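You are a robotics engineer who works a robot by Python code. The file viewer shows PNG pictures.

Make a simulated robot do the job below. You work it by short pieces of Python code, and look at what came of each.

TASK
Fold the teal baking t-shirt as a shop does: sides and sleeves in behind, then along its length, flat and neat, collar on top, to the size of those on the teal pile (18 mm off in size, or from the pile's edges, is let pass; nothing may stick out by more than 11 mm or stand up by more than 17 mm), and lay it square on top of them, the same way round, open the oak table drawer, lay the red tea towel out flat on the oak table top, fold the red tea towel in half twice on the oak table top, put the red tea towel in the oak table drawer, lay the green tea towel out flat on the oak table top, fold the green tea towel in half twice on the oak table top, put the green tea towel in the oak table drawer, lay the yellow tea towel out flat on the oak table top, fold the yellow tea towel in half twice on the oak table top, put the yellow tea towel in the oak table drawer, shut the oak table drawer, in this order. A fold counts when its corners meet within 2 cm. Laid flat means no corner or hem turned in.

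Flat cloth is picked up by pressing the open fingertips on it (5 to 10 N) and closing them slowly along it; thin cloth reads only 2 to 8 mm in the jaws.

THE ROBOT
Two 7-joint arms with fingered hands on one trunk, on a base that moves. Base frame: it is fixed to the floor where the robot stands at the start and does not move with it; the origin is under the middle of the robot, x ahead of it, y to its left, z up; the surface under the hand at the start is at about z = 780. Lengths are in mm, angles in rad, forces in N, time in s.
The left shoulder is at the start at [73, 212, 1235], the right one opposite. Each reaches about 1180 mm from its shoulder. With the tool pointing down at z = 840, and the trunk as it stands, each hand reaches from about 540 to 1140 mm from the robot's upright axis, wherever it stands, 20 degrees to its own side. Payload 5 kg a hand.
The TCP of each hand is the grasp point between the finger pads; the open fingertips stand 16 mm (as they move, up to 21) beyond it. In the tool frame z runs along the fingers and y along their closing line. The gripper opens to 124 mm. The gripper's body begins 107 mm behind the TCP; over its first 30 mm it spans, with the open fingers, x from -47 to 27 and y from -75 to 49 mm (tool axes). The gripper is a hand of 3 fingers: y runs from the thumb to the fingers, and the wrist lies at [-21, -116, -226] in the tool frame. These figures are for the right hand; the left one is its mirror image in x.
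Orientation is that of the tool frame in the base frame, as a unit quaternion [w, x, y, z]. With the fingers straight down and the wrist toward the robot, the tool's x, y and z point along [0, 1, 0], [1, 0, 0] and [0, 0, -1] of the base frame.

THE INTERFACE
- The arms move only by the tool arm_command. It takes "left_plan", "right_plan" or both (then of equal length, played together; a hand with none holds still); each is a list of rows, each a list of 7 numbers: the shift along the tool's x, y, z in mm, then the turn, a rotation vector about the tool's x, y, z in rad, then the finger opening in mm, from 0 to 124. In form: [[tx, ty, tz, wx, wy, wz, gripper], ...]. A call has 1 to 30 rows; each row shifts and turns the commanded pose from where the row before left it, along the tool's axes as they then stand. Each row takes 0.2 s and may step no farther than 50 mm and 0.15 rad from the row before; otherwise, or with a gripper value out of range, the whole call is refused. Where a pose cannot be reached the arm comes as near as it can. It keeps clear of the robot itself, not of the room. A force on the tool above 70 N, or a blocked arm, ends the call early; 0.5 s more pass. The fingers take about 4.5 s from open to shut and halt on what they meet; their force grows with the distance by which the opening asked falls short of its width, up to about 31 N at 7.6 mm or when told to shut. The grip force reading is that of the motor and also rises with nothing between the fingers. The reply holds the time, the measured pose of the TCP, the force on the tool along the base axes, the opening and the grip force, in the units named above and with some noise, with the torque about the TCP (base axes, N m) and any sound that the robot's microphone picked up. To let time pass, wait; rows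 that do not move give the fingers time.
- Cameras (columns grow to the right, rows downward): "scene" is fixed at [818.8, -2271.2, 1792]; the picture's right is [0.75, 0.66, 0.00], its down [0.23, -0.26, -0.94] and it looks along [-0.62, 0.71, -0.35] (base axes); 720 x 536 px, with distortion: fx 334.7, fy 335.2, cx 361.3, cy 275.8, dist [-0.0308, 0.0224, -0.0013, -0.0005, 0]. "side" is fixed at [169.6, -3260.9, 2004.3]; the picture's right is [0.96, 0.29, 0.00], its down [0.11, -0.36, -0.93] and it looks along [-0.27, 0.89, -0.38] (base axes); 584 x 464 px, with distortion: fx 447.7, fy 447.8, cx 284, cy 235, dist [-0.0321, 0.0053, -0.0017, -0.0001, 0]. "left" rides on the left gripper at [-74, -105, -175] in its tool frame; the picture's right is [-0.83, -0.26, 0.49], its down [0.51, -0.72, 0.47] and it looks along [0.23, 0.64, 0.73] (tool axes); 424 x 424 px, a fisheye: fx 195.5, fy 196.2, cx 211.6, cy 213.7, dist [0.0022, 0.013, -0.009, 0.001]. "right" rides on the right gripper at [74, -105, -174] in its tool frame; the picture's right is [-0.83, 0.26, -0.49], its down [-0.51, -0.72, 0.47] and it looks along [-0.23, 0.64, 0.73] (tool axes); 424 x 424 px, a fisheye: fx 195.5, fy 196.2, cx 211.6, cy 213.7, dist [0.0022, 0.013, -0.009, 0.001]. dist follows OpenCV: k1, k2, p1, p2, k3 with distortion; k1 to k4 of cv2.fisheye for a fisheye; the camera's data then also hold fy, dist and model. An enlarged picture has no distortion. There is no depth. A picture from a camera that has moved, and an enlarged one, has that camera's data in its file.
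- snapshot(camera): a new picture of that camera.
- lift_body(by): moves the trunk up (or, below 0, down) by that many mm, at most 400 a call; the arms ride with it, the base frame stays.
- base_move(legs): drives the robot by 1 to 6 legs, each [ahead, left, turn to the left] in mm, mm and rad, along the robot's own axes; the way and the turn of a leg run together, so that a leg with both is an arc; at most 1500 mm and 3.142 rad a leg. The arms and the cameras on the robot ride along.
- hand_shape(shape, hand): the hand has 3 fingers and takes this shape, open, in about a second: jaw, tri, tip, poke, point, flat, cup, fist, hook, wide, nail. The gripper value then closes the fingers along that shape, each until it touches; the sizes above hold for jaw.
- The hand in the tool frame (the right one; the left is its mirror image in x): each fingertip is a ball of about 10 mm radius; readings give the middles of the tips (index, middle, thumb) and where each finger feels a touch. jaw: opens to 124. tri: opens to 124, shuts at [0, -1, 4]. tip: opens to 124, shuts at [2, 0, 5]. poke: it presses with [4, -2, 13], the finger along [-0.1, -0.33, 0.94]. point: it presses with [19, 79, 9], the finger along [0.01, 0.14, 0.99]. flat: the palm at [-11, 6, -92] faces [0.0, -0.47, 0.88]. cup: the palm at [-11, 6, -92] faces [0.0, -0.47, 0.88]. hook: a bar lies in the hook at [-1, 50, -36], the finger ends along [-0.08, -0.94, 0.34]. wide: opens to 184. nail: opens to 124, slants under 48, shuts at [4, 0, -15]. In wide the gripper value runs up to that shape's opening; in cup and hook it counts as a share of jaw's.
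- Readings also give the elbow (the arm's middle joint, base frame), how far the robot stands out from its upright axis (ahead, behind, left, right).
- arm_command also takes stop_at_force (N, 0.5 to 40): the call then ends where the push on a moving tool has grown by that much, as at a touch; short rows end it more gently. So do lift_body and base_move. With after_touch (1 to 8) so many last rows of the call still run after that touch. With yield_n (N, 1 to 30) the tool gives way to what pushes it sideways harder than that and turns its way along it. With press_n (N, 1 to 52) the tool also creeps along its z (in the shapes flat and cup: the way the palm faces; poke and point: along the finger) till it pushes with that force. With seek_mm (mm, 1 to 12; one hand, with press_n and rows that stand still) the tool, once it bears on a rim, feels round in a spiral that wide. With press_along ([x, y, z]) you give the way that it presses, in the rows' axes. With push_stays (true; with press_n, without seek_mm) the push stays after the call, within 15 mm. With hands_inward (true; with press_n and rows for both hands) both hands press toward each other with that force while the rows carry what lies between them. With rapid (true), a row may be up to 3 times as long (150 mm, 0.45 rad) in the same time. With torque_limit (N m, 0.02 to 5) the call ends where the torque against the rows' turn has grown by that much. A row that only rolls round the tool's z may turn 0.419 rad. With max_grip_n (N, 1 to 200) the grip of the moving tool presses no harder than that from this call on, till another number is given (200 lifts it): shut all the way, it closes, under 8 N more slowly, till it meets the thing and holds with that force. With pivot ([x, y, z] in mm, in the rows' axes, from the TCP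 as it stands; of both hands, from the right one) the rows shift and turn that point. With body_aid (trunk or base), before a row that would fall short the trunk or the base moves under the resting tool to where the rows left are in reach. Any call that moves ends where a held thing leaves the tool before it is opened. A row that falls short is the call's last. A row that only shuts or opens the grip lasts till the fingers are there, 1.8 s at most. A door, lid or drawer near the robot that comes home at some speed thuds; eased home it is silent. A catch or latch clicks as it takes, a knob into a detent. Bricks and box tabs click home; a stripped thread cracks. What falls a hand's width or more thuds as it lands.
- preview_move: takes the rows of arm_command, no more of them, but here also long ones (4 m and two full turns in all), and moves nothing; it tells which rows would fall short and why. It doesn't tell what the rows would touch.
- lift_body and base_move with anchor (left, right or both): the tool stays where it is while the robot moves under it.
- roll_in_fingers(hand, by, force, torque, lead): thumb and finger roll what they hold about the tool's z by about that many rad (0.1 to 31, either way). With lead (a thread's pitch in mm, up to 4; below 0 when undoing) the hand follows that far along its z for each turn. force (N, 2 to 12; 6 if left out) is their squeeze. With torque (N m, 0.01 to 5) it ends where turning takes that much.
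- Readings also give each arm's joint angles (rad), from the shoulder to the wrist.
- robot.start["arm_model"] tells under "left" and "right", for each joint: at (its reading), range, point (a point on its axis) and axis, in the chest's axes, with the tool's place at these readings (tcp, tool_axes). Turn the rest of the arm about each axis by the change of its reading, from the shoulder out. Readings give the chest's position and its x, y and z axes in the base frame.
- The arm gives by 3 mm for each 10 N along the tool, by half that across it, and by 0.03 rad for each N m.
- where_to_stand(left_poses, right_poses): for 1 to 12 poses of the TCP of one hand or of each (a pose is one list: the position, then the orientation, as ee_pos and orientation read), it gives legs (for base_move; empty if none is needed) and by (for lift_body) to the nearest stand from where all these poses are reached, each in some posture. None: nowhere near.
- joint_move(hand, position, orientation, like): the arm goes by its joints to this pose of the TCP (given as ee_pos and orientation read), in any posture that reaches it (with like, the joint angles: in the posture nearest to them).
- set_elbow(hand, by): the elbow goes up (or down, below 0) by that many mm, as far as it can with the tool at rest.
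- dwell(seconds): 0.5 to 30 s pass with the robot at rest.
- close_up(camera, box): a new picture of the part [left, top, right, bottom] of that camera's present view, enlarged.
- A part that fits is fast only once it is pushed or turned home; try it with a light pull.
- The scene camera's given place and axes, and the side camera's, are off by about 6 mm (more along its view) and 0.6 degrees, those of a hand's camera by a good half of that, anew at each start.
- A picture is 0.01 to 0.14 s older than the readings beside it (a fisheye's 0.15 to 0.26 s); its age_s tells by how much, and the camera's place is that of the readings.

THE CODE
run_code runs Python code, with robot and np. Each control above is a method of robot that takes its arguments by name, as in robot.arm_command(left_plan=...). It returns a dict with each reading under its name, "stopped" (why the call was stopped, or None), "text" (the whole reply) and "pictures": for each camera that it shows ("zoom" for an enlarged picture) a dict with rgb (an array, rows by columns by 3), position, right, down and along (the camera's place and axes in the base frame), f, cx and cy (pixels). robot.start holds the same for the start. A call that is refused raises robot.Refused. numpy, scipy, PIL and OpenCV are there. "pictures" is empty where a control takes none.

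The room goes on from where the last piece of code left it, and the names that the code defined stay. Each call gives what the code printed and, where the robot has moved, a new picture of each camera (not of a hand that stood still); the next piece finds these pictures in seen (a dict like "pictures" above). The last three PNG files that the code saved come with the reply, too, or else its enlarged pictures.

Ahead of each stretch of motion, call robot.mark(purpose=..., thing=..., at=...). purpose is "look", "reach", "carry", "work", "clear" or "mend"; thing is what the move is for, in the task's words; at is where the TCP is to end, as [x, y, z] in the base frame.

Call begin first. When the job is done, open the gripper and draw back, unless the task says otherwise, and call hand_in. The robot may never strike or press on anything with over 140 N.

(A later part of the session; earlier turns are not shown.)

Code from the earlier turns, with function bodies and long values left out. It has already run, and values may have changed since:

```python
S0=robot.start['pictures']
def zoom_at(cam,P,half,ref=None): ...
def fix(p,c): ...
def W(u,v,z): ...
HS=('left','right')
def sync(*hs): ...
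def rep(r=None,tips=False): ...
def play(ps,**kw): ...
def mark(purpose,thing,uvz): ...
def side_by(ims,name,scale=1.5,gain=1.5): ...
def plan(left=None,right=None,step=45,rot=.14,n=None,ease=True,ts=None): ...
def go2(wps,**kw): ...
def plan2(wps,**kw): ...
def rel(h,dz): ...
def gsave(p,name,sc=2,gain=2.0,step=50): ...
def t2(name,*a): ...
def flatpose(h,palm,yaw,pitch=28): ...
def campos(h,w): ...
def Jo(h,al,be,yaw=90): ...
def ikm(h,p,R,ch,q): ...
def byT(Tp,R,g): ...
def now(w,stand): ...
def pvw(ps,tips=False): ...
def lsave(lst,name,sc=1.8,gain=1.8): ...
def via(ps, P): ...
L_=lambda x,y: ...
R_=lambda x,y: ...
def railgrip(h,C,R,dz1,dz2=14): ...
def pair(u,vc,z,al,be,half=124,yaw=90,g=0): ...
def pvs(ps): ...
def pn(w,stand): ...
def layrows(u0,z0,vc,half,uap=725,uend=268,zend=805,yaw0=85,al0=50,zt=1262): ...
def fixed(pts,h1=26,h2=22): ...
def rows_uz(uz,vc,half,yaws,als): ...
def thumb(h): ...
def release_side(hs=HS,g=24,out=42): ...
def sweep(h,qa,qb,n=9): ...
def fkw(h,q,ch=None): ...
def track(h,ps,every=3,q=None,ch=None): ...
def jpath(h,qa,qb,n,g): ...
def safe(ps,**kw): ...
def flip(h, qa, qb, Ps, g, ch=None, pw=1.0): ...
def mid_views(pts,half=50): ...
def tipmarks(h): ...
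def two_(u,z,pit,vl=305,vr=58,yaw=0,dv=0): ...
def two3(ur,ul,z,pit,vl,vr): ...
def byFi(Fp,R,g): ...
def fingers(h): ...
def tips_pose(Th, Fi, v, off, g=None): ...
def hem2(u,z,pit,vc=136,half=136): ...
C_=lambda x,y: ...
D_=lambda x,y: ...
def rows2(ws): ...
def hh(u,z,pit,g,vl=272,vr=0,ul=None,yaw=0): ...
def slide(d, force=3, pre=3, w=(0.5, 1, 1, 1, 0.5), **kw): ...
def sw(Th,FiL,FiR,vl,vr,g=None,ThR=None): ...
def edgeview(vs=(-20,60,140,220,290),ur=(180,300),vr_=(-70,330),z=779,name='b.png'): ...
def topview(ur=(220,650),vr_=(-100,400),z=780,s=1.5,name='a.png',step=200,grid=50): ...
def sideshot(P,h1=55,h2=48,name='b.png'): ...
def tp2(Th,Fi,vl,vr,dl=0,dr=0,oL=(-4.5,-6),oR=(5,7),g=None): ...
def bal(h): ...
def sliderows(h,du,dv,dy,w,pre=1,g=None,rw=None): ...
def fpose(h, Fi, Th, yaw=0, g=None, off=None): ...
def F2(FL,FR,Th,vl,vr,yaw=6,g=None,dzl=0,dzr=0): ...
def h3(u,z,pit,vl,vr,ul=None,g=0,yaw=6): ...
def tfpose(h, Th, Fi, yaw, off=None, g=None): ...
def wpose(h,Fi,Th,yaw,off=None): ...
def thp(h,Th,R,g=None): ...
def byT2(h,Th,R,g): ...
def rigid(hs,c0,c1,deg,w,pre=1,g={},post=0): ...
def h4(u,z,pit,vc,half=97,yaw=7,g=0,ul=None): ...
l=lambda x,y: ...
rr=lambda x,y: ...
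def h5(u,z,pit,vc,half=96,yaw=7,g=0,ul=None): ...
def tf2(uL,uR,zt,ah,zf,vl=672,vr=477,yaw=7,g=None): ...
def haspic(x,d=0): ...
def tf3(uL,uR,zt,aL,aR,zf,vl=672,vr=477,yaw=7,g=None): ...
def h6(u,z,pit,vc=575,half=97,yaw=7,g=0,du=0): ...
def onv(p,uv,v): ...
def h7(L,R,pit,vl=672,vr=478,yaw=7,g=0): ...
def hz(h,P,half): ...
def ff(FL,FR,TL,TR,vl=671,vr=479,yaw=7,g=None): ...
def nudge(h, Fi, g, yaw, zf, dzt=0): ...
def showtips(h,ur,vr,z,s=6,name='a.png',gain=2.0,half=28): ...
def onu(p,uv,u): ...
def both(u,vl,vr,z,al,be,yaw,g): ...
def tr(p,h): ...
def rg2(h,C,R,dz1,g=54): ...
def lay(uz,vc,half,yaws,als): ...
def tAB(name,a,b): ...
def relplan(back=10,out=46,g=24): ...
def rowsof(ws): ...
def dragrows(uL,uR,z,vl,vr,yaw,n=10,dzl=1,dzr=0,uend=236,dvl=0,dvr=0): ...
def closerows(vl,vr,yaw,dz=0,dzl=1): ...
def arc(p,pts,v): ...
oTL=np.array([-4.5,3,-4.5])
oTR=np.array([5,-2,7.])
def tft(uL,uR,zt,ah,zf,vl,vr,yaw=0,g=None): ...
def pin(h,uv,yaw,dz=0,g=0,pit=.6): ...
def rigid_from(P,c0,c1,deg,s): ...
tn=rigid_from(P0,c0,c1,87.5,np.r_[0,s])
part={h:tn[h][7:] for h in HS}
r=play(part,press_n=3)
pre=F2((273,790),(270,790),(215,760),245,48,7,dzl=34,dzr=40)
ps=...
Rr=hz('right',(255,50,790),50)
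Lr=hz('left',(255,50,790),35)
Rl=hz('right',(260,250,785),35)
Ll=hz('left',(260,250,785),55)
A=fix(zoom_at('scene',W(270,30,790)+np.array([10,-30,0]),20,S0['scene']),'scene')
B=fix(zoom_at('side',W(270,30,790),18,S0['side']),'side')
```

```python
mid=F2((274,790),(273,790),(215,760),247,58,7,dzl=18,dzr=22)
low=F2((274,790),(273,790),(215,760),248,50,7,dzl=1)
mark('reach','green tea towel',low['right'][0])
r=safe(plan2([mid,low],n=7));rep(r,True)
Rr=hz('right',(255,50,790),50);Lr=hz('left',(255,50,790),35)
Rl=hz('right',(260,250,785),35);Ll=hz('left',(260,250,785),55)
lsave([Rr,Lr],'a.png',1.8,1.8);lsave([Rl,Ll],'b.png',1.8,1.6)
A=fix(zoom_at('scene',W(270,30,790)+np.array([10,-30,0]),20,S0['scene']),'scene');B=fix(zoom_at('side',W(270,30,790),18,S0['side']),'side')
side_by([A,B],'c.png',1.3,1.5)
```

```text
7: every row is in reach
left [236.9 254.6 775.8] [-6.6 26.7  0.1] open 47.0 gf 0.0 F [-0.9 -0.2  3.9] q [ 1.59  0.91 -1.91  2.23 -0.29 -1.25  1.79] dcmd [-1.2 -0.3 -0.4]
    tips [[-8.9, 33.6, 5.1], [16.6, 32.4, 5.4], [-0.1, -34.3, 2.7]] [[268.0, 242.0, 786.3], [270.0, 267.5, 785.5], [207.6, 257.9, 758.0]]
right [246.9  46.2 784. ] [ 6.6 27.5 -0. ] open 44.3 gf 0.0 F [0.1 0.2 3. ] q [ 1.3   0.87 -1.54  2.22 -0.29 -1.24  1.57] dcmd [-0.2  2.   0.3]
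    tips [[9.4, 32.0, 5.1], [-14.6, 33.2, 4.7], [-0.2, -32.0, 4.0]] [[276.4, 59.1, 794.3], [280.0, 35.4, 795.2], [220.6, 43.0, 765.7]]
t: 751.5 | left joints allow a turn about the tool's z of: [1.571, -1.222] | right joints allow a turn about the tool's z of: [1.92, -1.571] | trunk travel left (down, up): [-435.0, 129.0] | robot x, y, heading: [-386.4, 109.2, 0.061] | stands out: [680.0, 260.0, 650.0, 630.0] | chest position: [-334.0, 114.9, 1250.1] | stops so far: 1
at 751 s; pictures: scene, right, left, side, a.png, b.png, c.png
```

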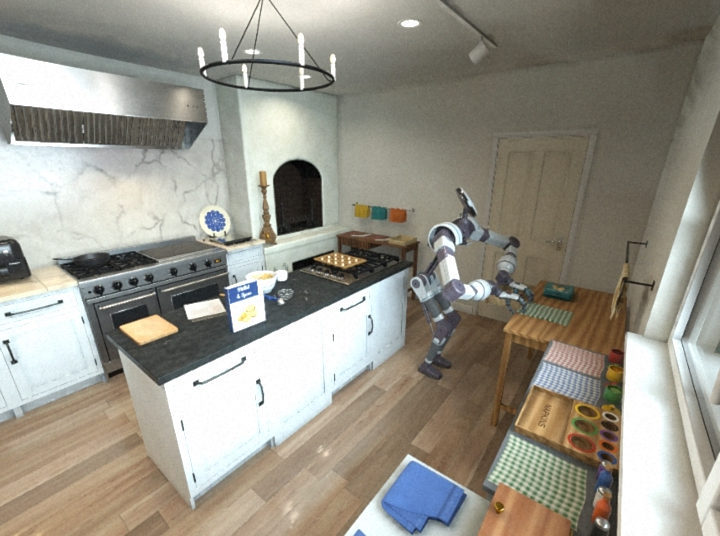

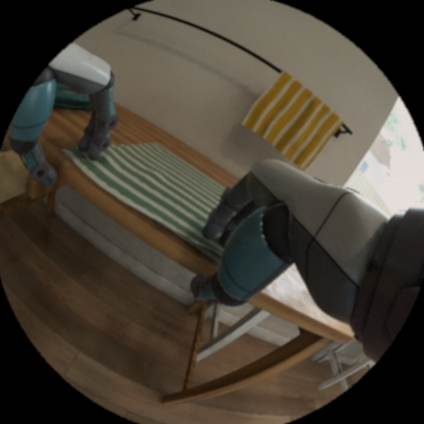

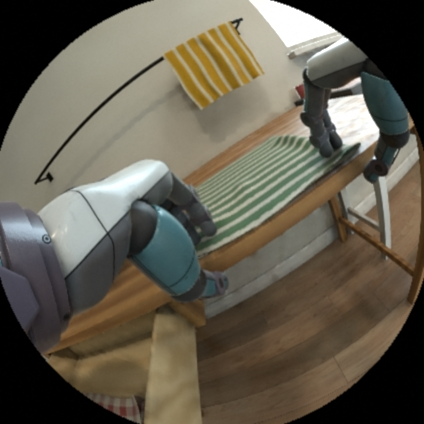

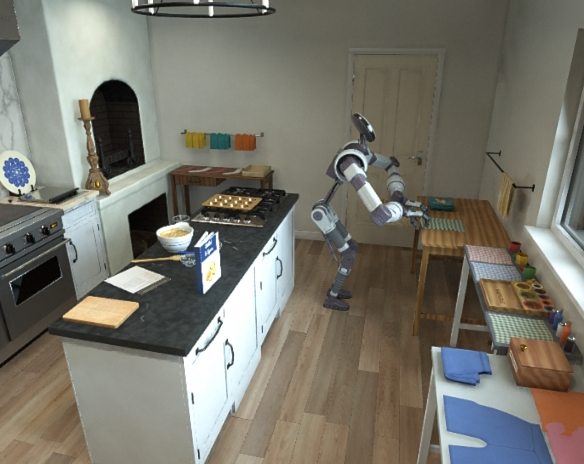

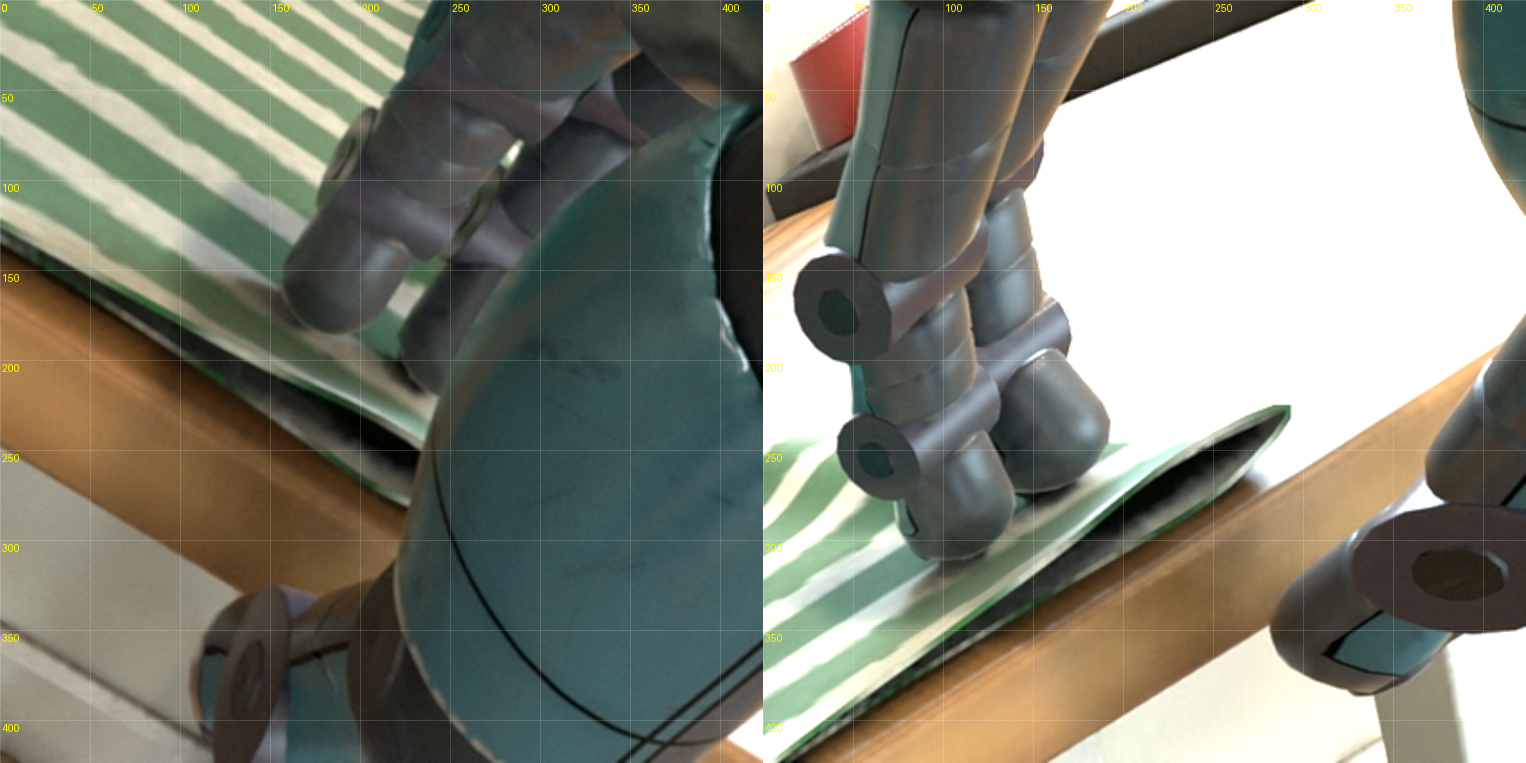

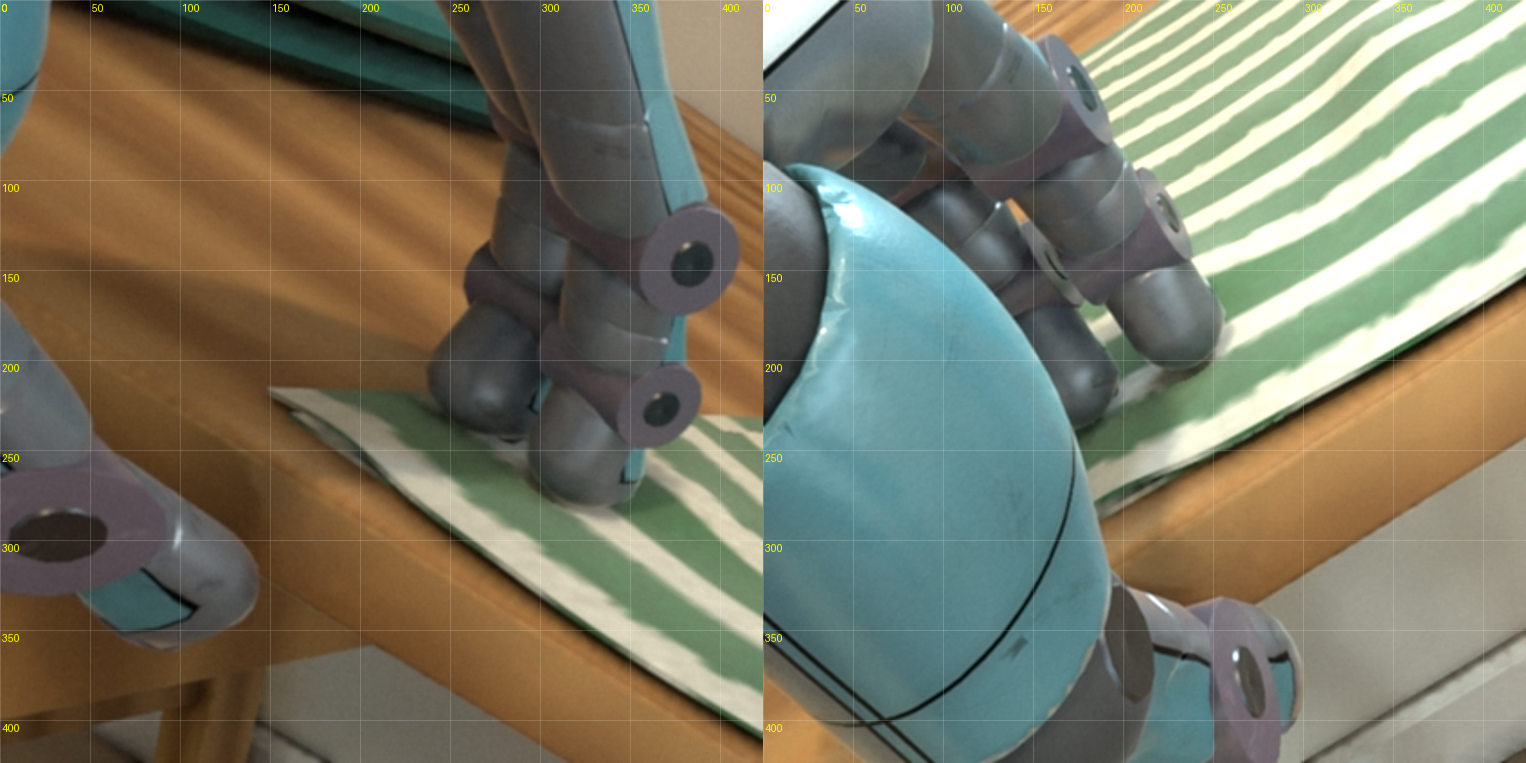

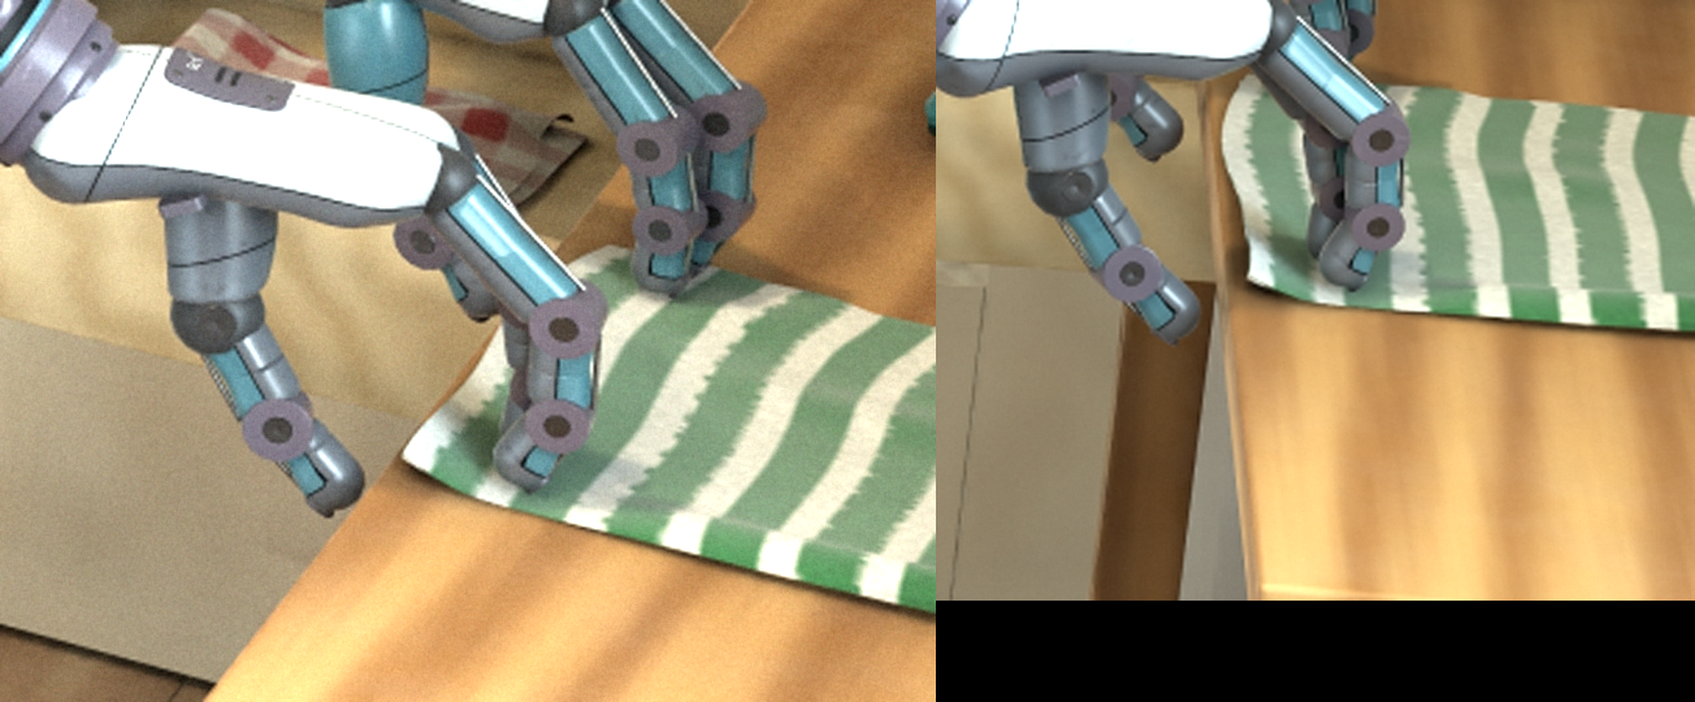

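```python
mark('work','green tea towel',(225,46,785))
r=safe(dragrows(274,273,790,248,50,7,n=9));rep(r,True)
Rr=hz('right',(225,50,780),50);Lr=hz('left',(225,50,780),35)
Rl=hz('right',(225,250,780),35);Ll=hz('left',(225,250,780),55)
lsave([Rl,Lr],'a.png',1.8,1.6)
```

```text
9: every row is in reach
left [216.5 252.4 773.5] [-6.5 54.2 -0.6] open 17.6 gf 13.4 F [-0.  -0.1  3.1] q [ 1.38  0.87 -1.97  2.12 -1.   -1.46  2.02] dcmd [-1.1 -0.3 -1.4]
    tips [[-9.5, 17.6, 4.8], [15.8, 19.1, 5.5], [-0.2, -18.3, 3.5]] [[229.5, 241.3, 785.0], [234.0, 266.2, 785.7], [208.7, 253.0, 756.6]]
right [227.   48.  781.8] [ 7.1 54.9 -0.4] open 19.7 gf 5.4 F [ 0.9 -0.6  1. ] q [ 1.12  0.85 -1.63  2.11 -1.05 -1.32  1.86] dcmd [-0.1  1.7 -0.6]
    tips [[8.4, 18.1, 3.0], [-14.7, 18.8, 4.7], [0.1, -18.8, 3.4]] [[238.8, 57.9, 794.8], [243.3, 35.2, 794.5], [219.0, 47.1, 764.5]]
t: 753.8 | left joints allow a turn about the tool's z of: [4.887, -3.316] | right joints allow a turn about the tool's z of: [3.316, -5.061] | trunk travel left (down, up): [-435.0, 129.0] | robot x, y, heading: [-386.4, 109.1, 0.061] | stands out: [640.0, 260.0, 640.0, 620.0] | chest position: [-333.6, 114.8, 1250.1] | stops so far: 1
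at 754 s; pictures: scene, right, left, side, a.png
```

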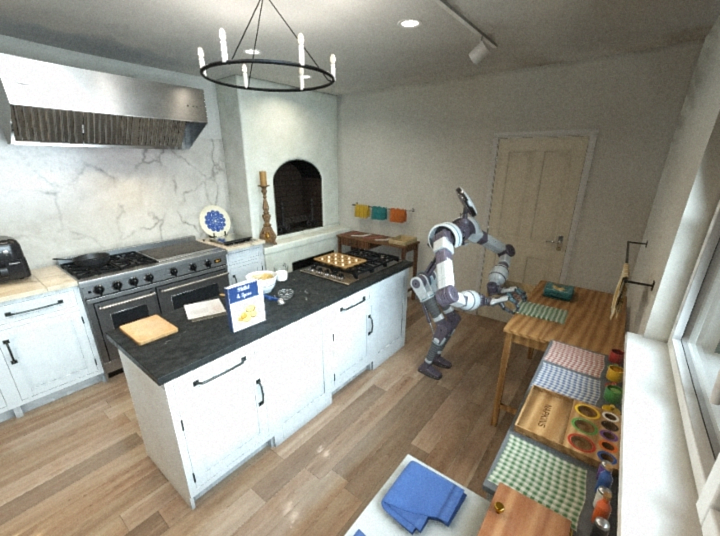

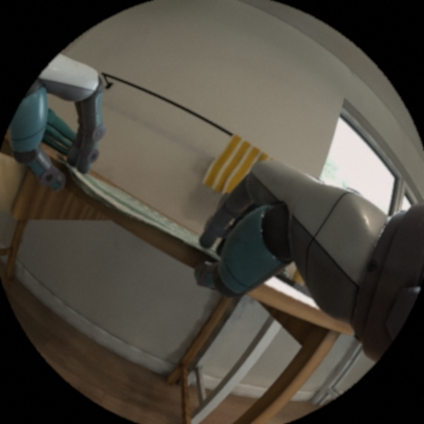

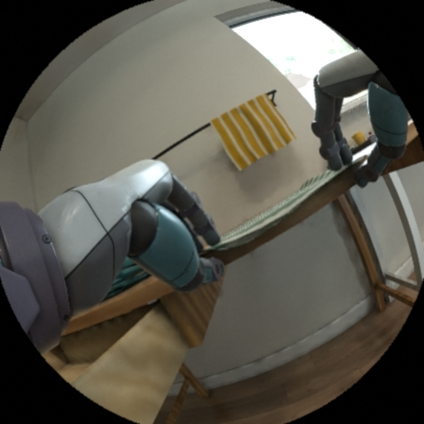

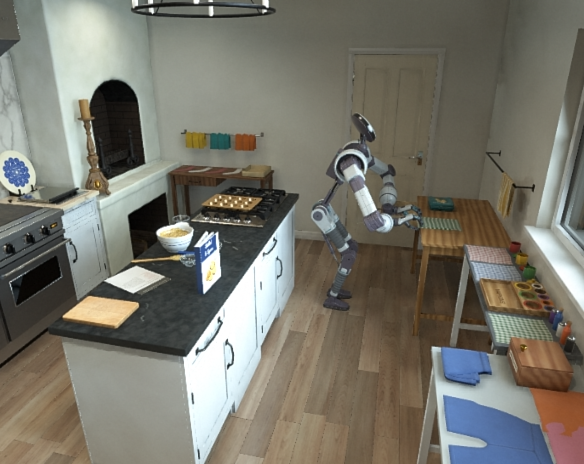

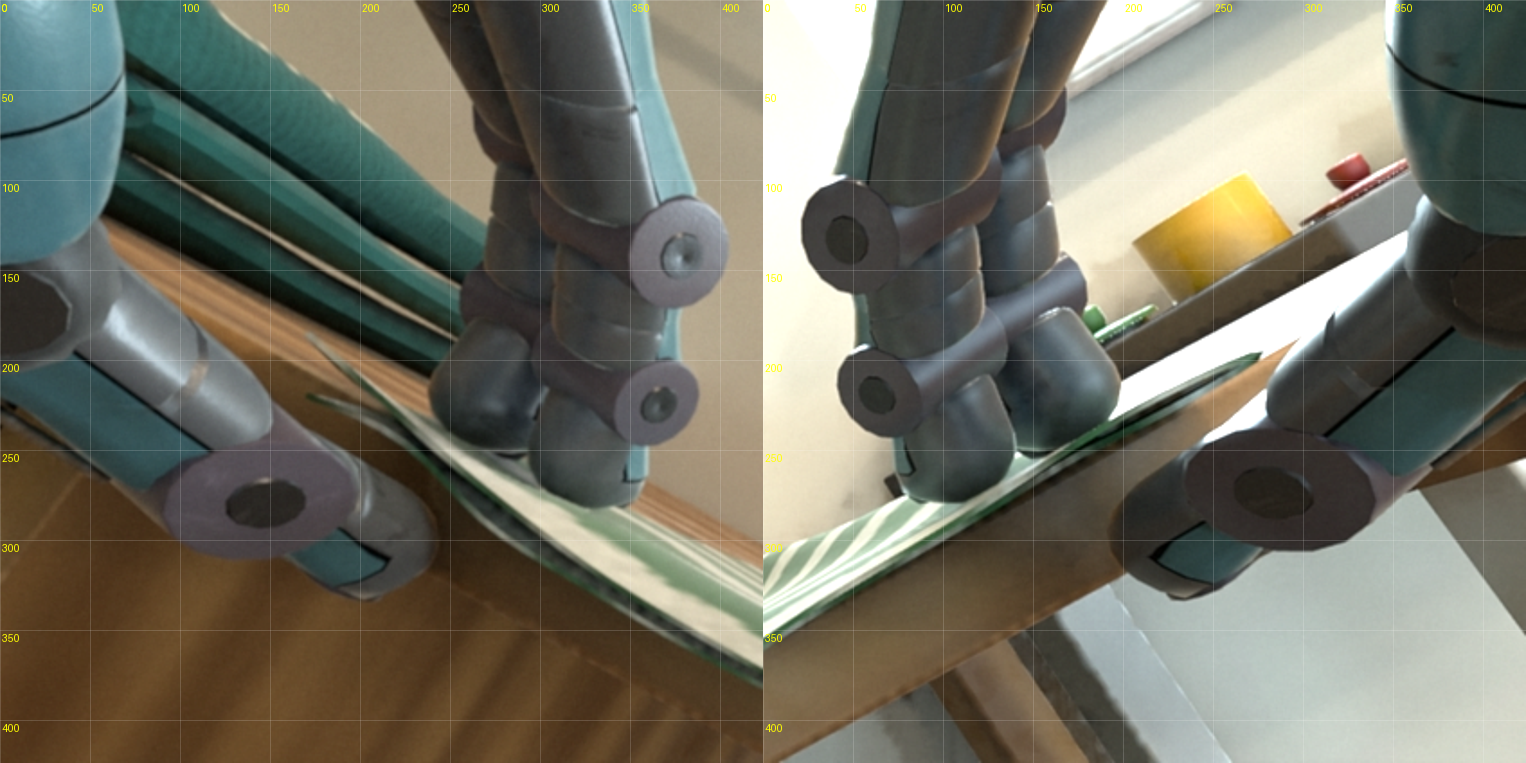

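```python
r=safe(closerows(248,50,7,dz=1.5),max_grip_n=16);rep(r,True)
Lr=hz('left',(215,50,790),35);Rl=hz('right',(215,250,790),35)
lsave([Rl,Lr],'a.png',1.8,1.6)
FX=topview((160,580),(-60,330),782,2,name='b.png')
```

```text
7: every row is in reach
left [209.  252.3 787.6] [-7.1 55.3  0.1] open 8.6 gf 16.1 F [ 0.4 -0.3 -0.5] q [ 1.38  0.88 -1.96  2.15 -1.02 -1.48  2.  ] dcmd [-1.   0.1 -1.7]
    tips [[-9.3, 10.5, 3.3], [15.5, 12.6, 4.1], [-1.0, -8.9, 1.9]] [[216.5, 242.0, 794.3], [221.4, 266.4, 795.6], [205.4, 251.8, 779.2]]
right [219.9  48.8 795.7] [ 6.5 56.1  0.4] open 0.0 gf 16.1 F [ 0.3 -0.2  0.4] q [ 1.11  0.86 -1.62  2.14 -1.07 -1.33  1.85] dcmd [ 0.4  2.  -1.1]
    tips [[10.0, 5.6, 6.0], [-15.2, 7.9, 6.1], [1.0, -11.1, 4.9]] [[226.8, 59.7, 797.0], [231.2, 34.9, 798.8], [217.7, 49.6, 783.8]]
t: 756.9 | left_mean force: [0.28, -0.4, -0.34] | right_mean force: [0.38, -0.04, 0.5] | left joints allow a turn about the tool's z of: [4.887, -3.316] | right joints allow a turn about the tool's z of: [3.316, -4.887] | trunk travel left (down, up): [-435.0, 129.0] | robot x, y, heading: [-386.4, 109.1, 0.061] | stands out: [620.0, 260.0, 650.0, 630.0] | chest position: [-333.2, 115.0, 1250.1] | stops so far: 1
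at 757 s; pictures: scene, right, left, side, a.png, b.png
```

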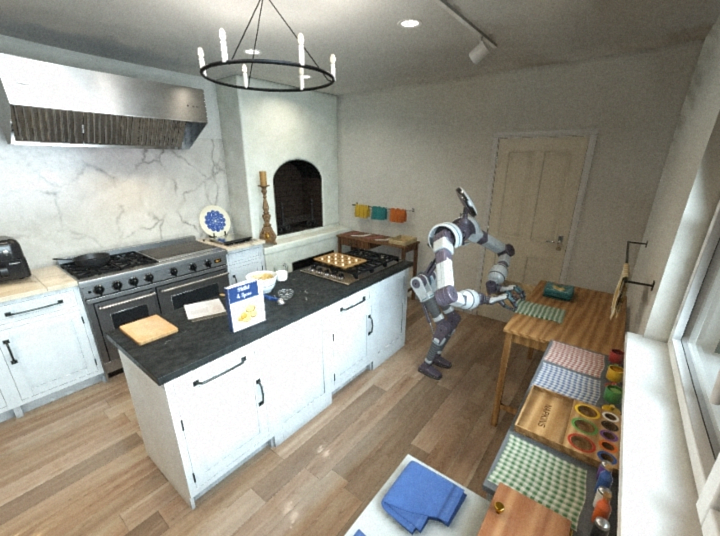

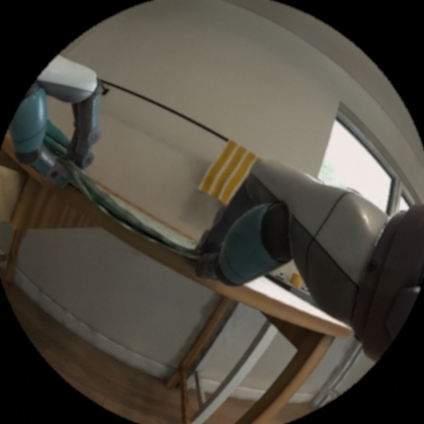

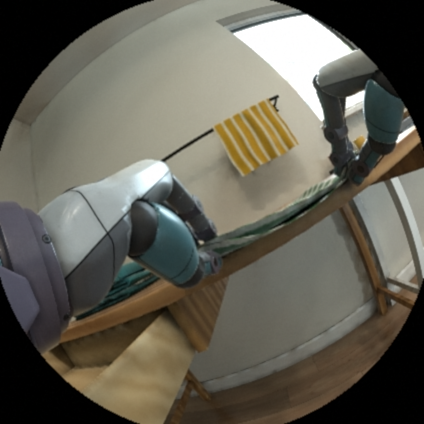

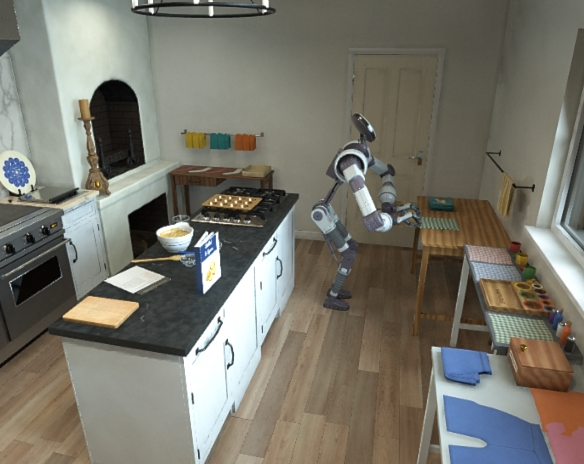

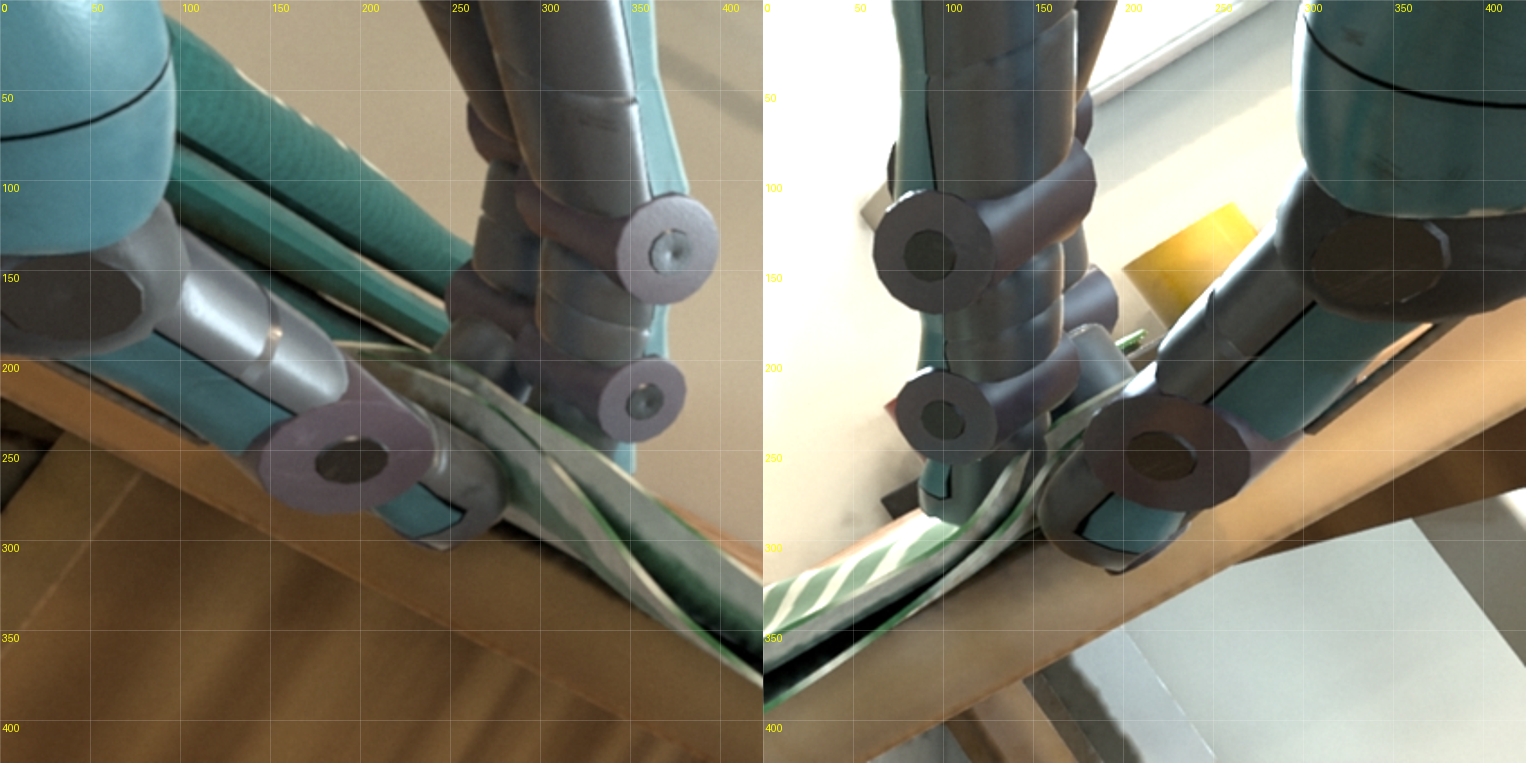

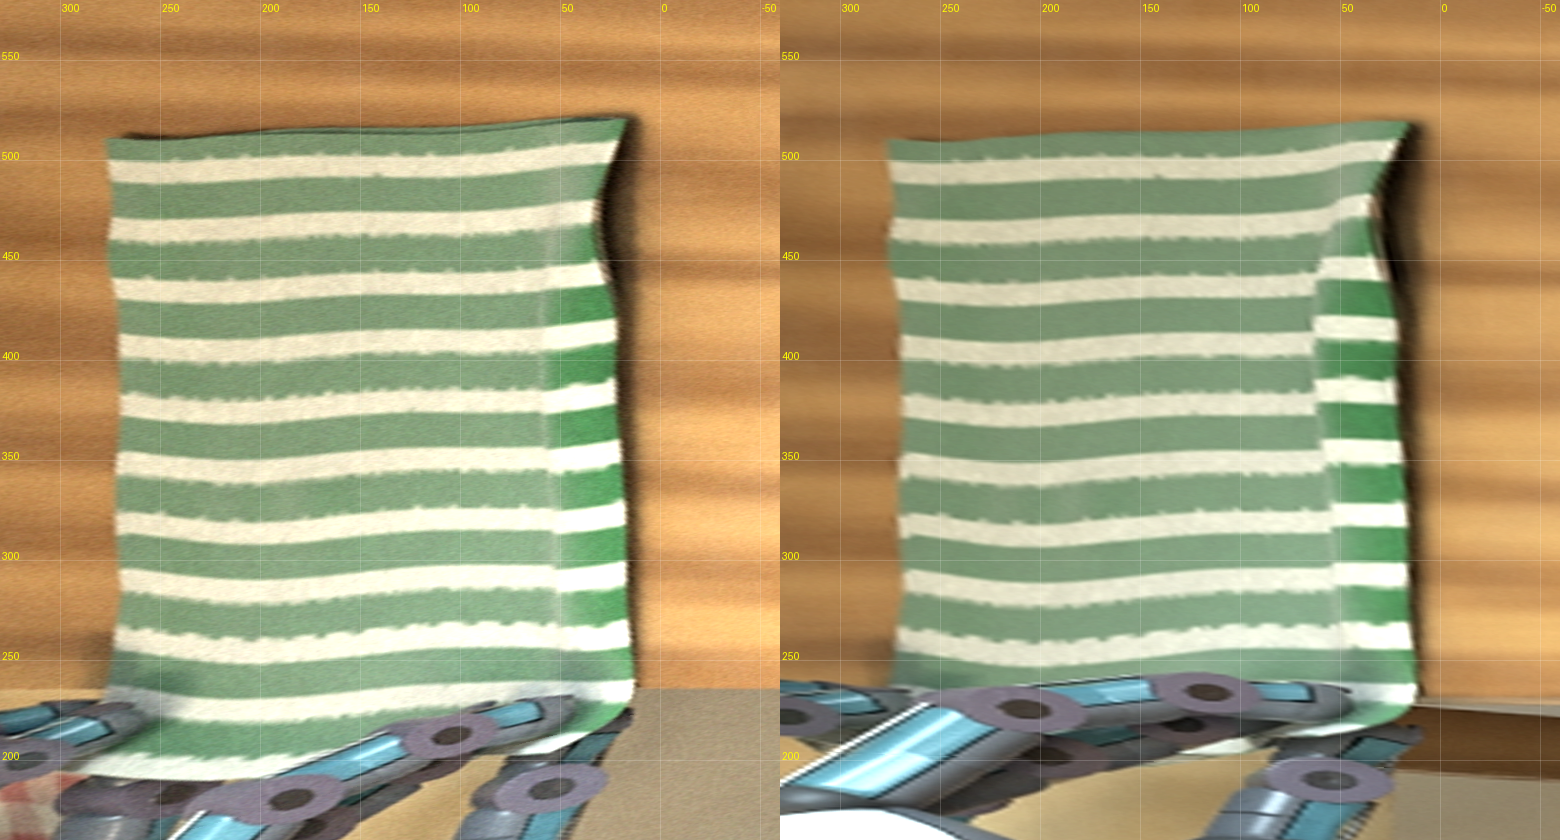

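```python
def h8(L,R,pit,vl=249.5,vr=50.5,yaw=7,g=0): return dict(left=(np.array([L[0],vl,L[1]])+oTL,(-yaw,pit,0),g),right=(np.array([R[0],vr,R[1]])+oTR,(yaw,pit,0),g))
wp=[h8((222,828),(225,830),42),h8((256,882),(262,888),22),h8((322,925),(331,935),0)]
mark('work','green tea towel',wp[-1]['right'][0])
ps=plan2(wp,step=30,rot=.12);r=safe(ps);rep(r)
A,B=sideshot((380,100,830),42,38)
FX=topview((200,600),(-60,330),782,1.8)
```

```text
10: every row is in reach
left [318.  253.1 917.8] [-7.  -0.6 -0.1] open 6.2 gf 16.0 F [-0.3 -0.9 -0.9] q [ 1.99  0.86 -1.73  2.08  0.83 -1.17  1.28] dcmd [ 0.5  0.6 -2.7]
right [335.5  50.4 941.3] [ 6.8  0.2 -0.1] open 0.0 gf 15.9 F [-0.2  0.3 -0.1] q [ 1.7   0.78 -1.32  2.04  0.77 -1.39  1.13] dcmd [-0.5  1.9 -0.7]
t: 759.5 | left joints allow a turn about the tool's z of: [4.014, -1.92] | right joints allow a turn about the tool's z of: [1.92, -3.84] | trunk travel left (down, up): [-435.0, 129.0] | robot x, y, heading: [-386.4, 109.2, 0.061] | stands out: [770.0, 260.0, 630.0, 600.0] | chest position: [-333.6, 115.2, 1250.1] | stops so far: 1
at 760 s; pictures: scene, right, left, side, b.png, a.png
```

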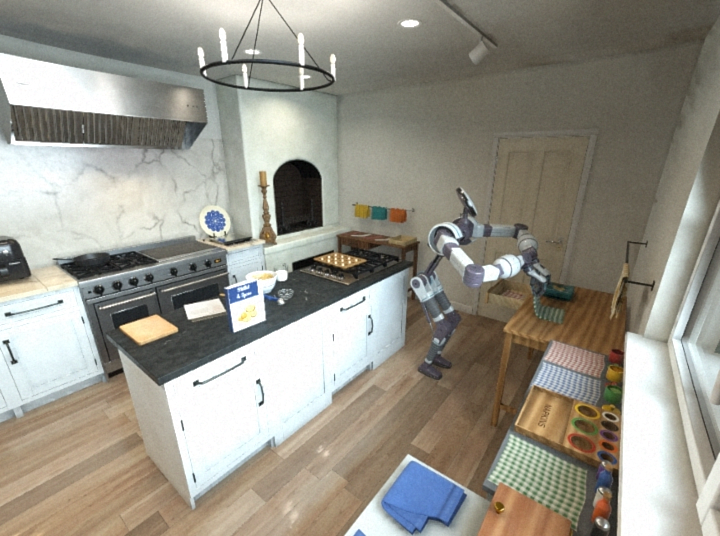

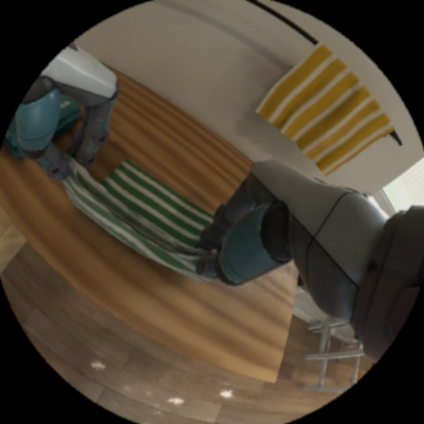

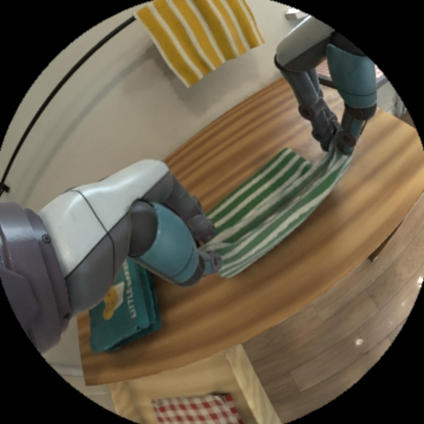

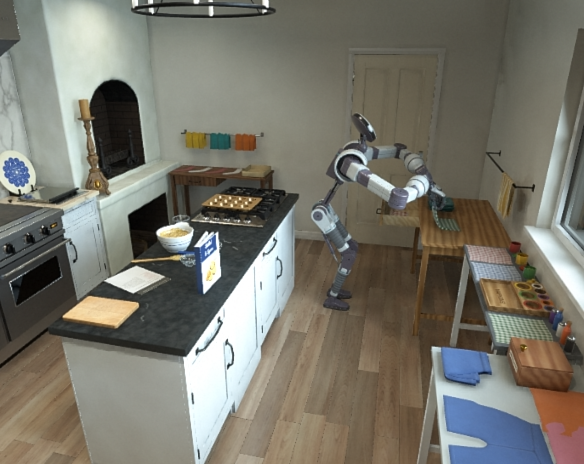

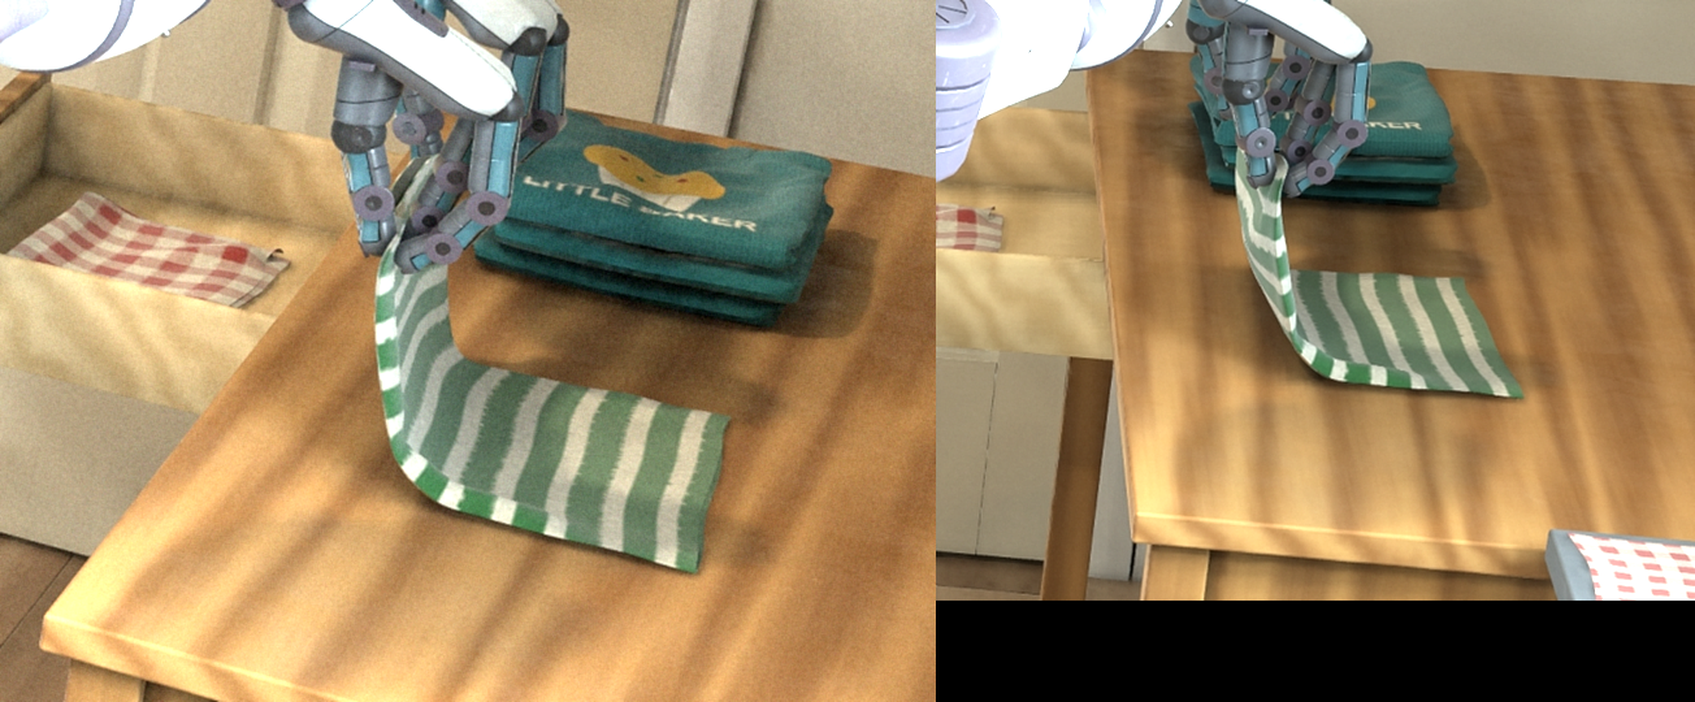

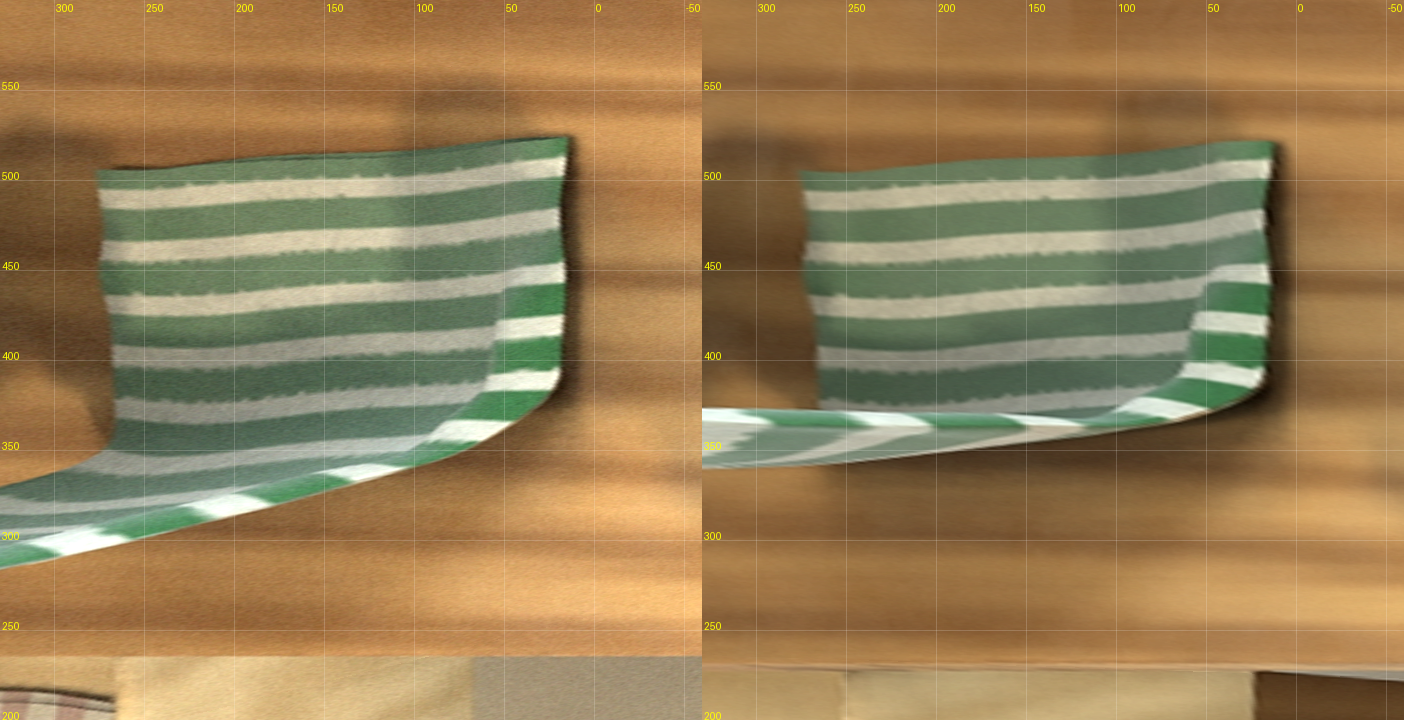

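```python
wp=[h8((392,912),(408,920),-13),h8((443,868),(465,872),-20),h8((464,832),(488,835),-20)]
mark('work','green tea towel',wp[-1]['right'][0])
ps=plan2(wp,step=28,rot=.12);r=safe(ps);rep(r)
A,B=sideshot((430,80,810),32,28)
FX=topview((280,600),(-40,330),782,2)
```

```text
9: every row is in reach
left [460.6 253.4 824.4] [ -6.9 -20.5  -0.1] open 5.9 gf 16.2 F [-0.6 -1.6 -0.6] q [ 1.91  0.55 -1.72  1.35  1.31 -1.12  0.76] dcmd [ 1.1  0.9 -3.1]
right [493.1  49.4 840.9] [  6.9 -19.8   0.3] open 0.0 gf 15.9 F [0.1 0.6 0.1] q [ 1.72  0.45 -1.33  1.24  1.09 -1.32  0.66] dcmd [ 0.1  0.9 -1.1]
t: 762.7 | left joints allow a turn about the tool's z of: [1.571, -0.873] | right joints allow a turn about the tool's z of: [1.571, -1.396] | trunk travel left (down, up): [-435.0, 129.0] | robot x, y, heading: [-386.4, 109.1, 0.061] | stands out: [960.0, 260.0, 520.0, 480.0] | chest position: [-333.5, 114.9, 1250.6] | stops so far: 1
at 763 s; pictures: scene, right, left, side, b.png, a.png
```

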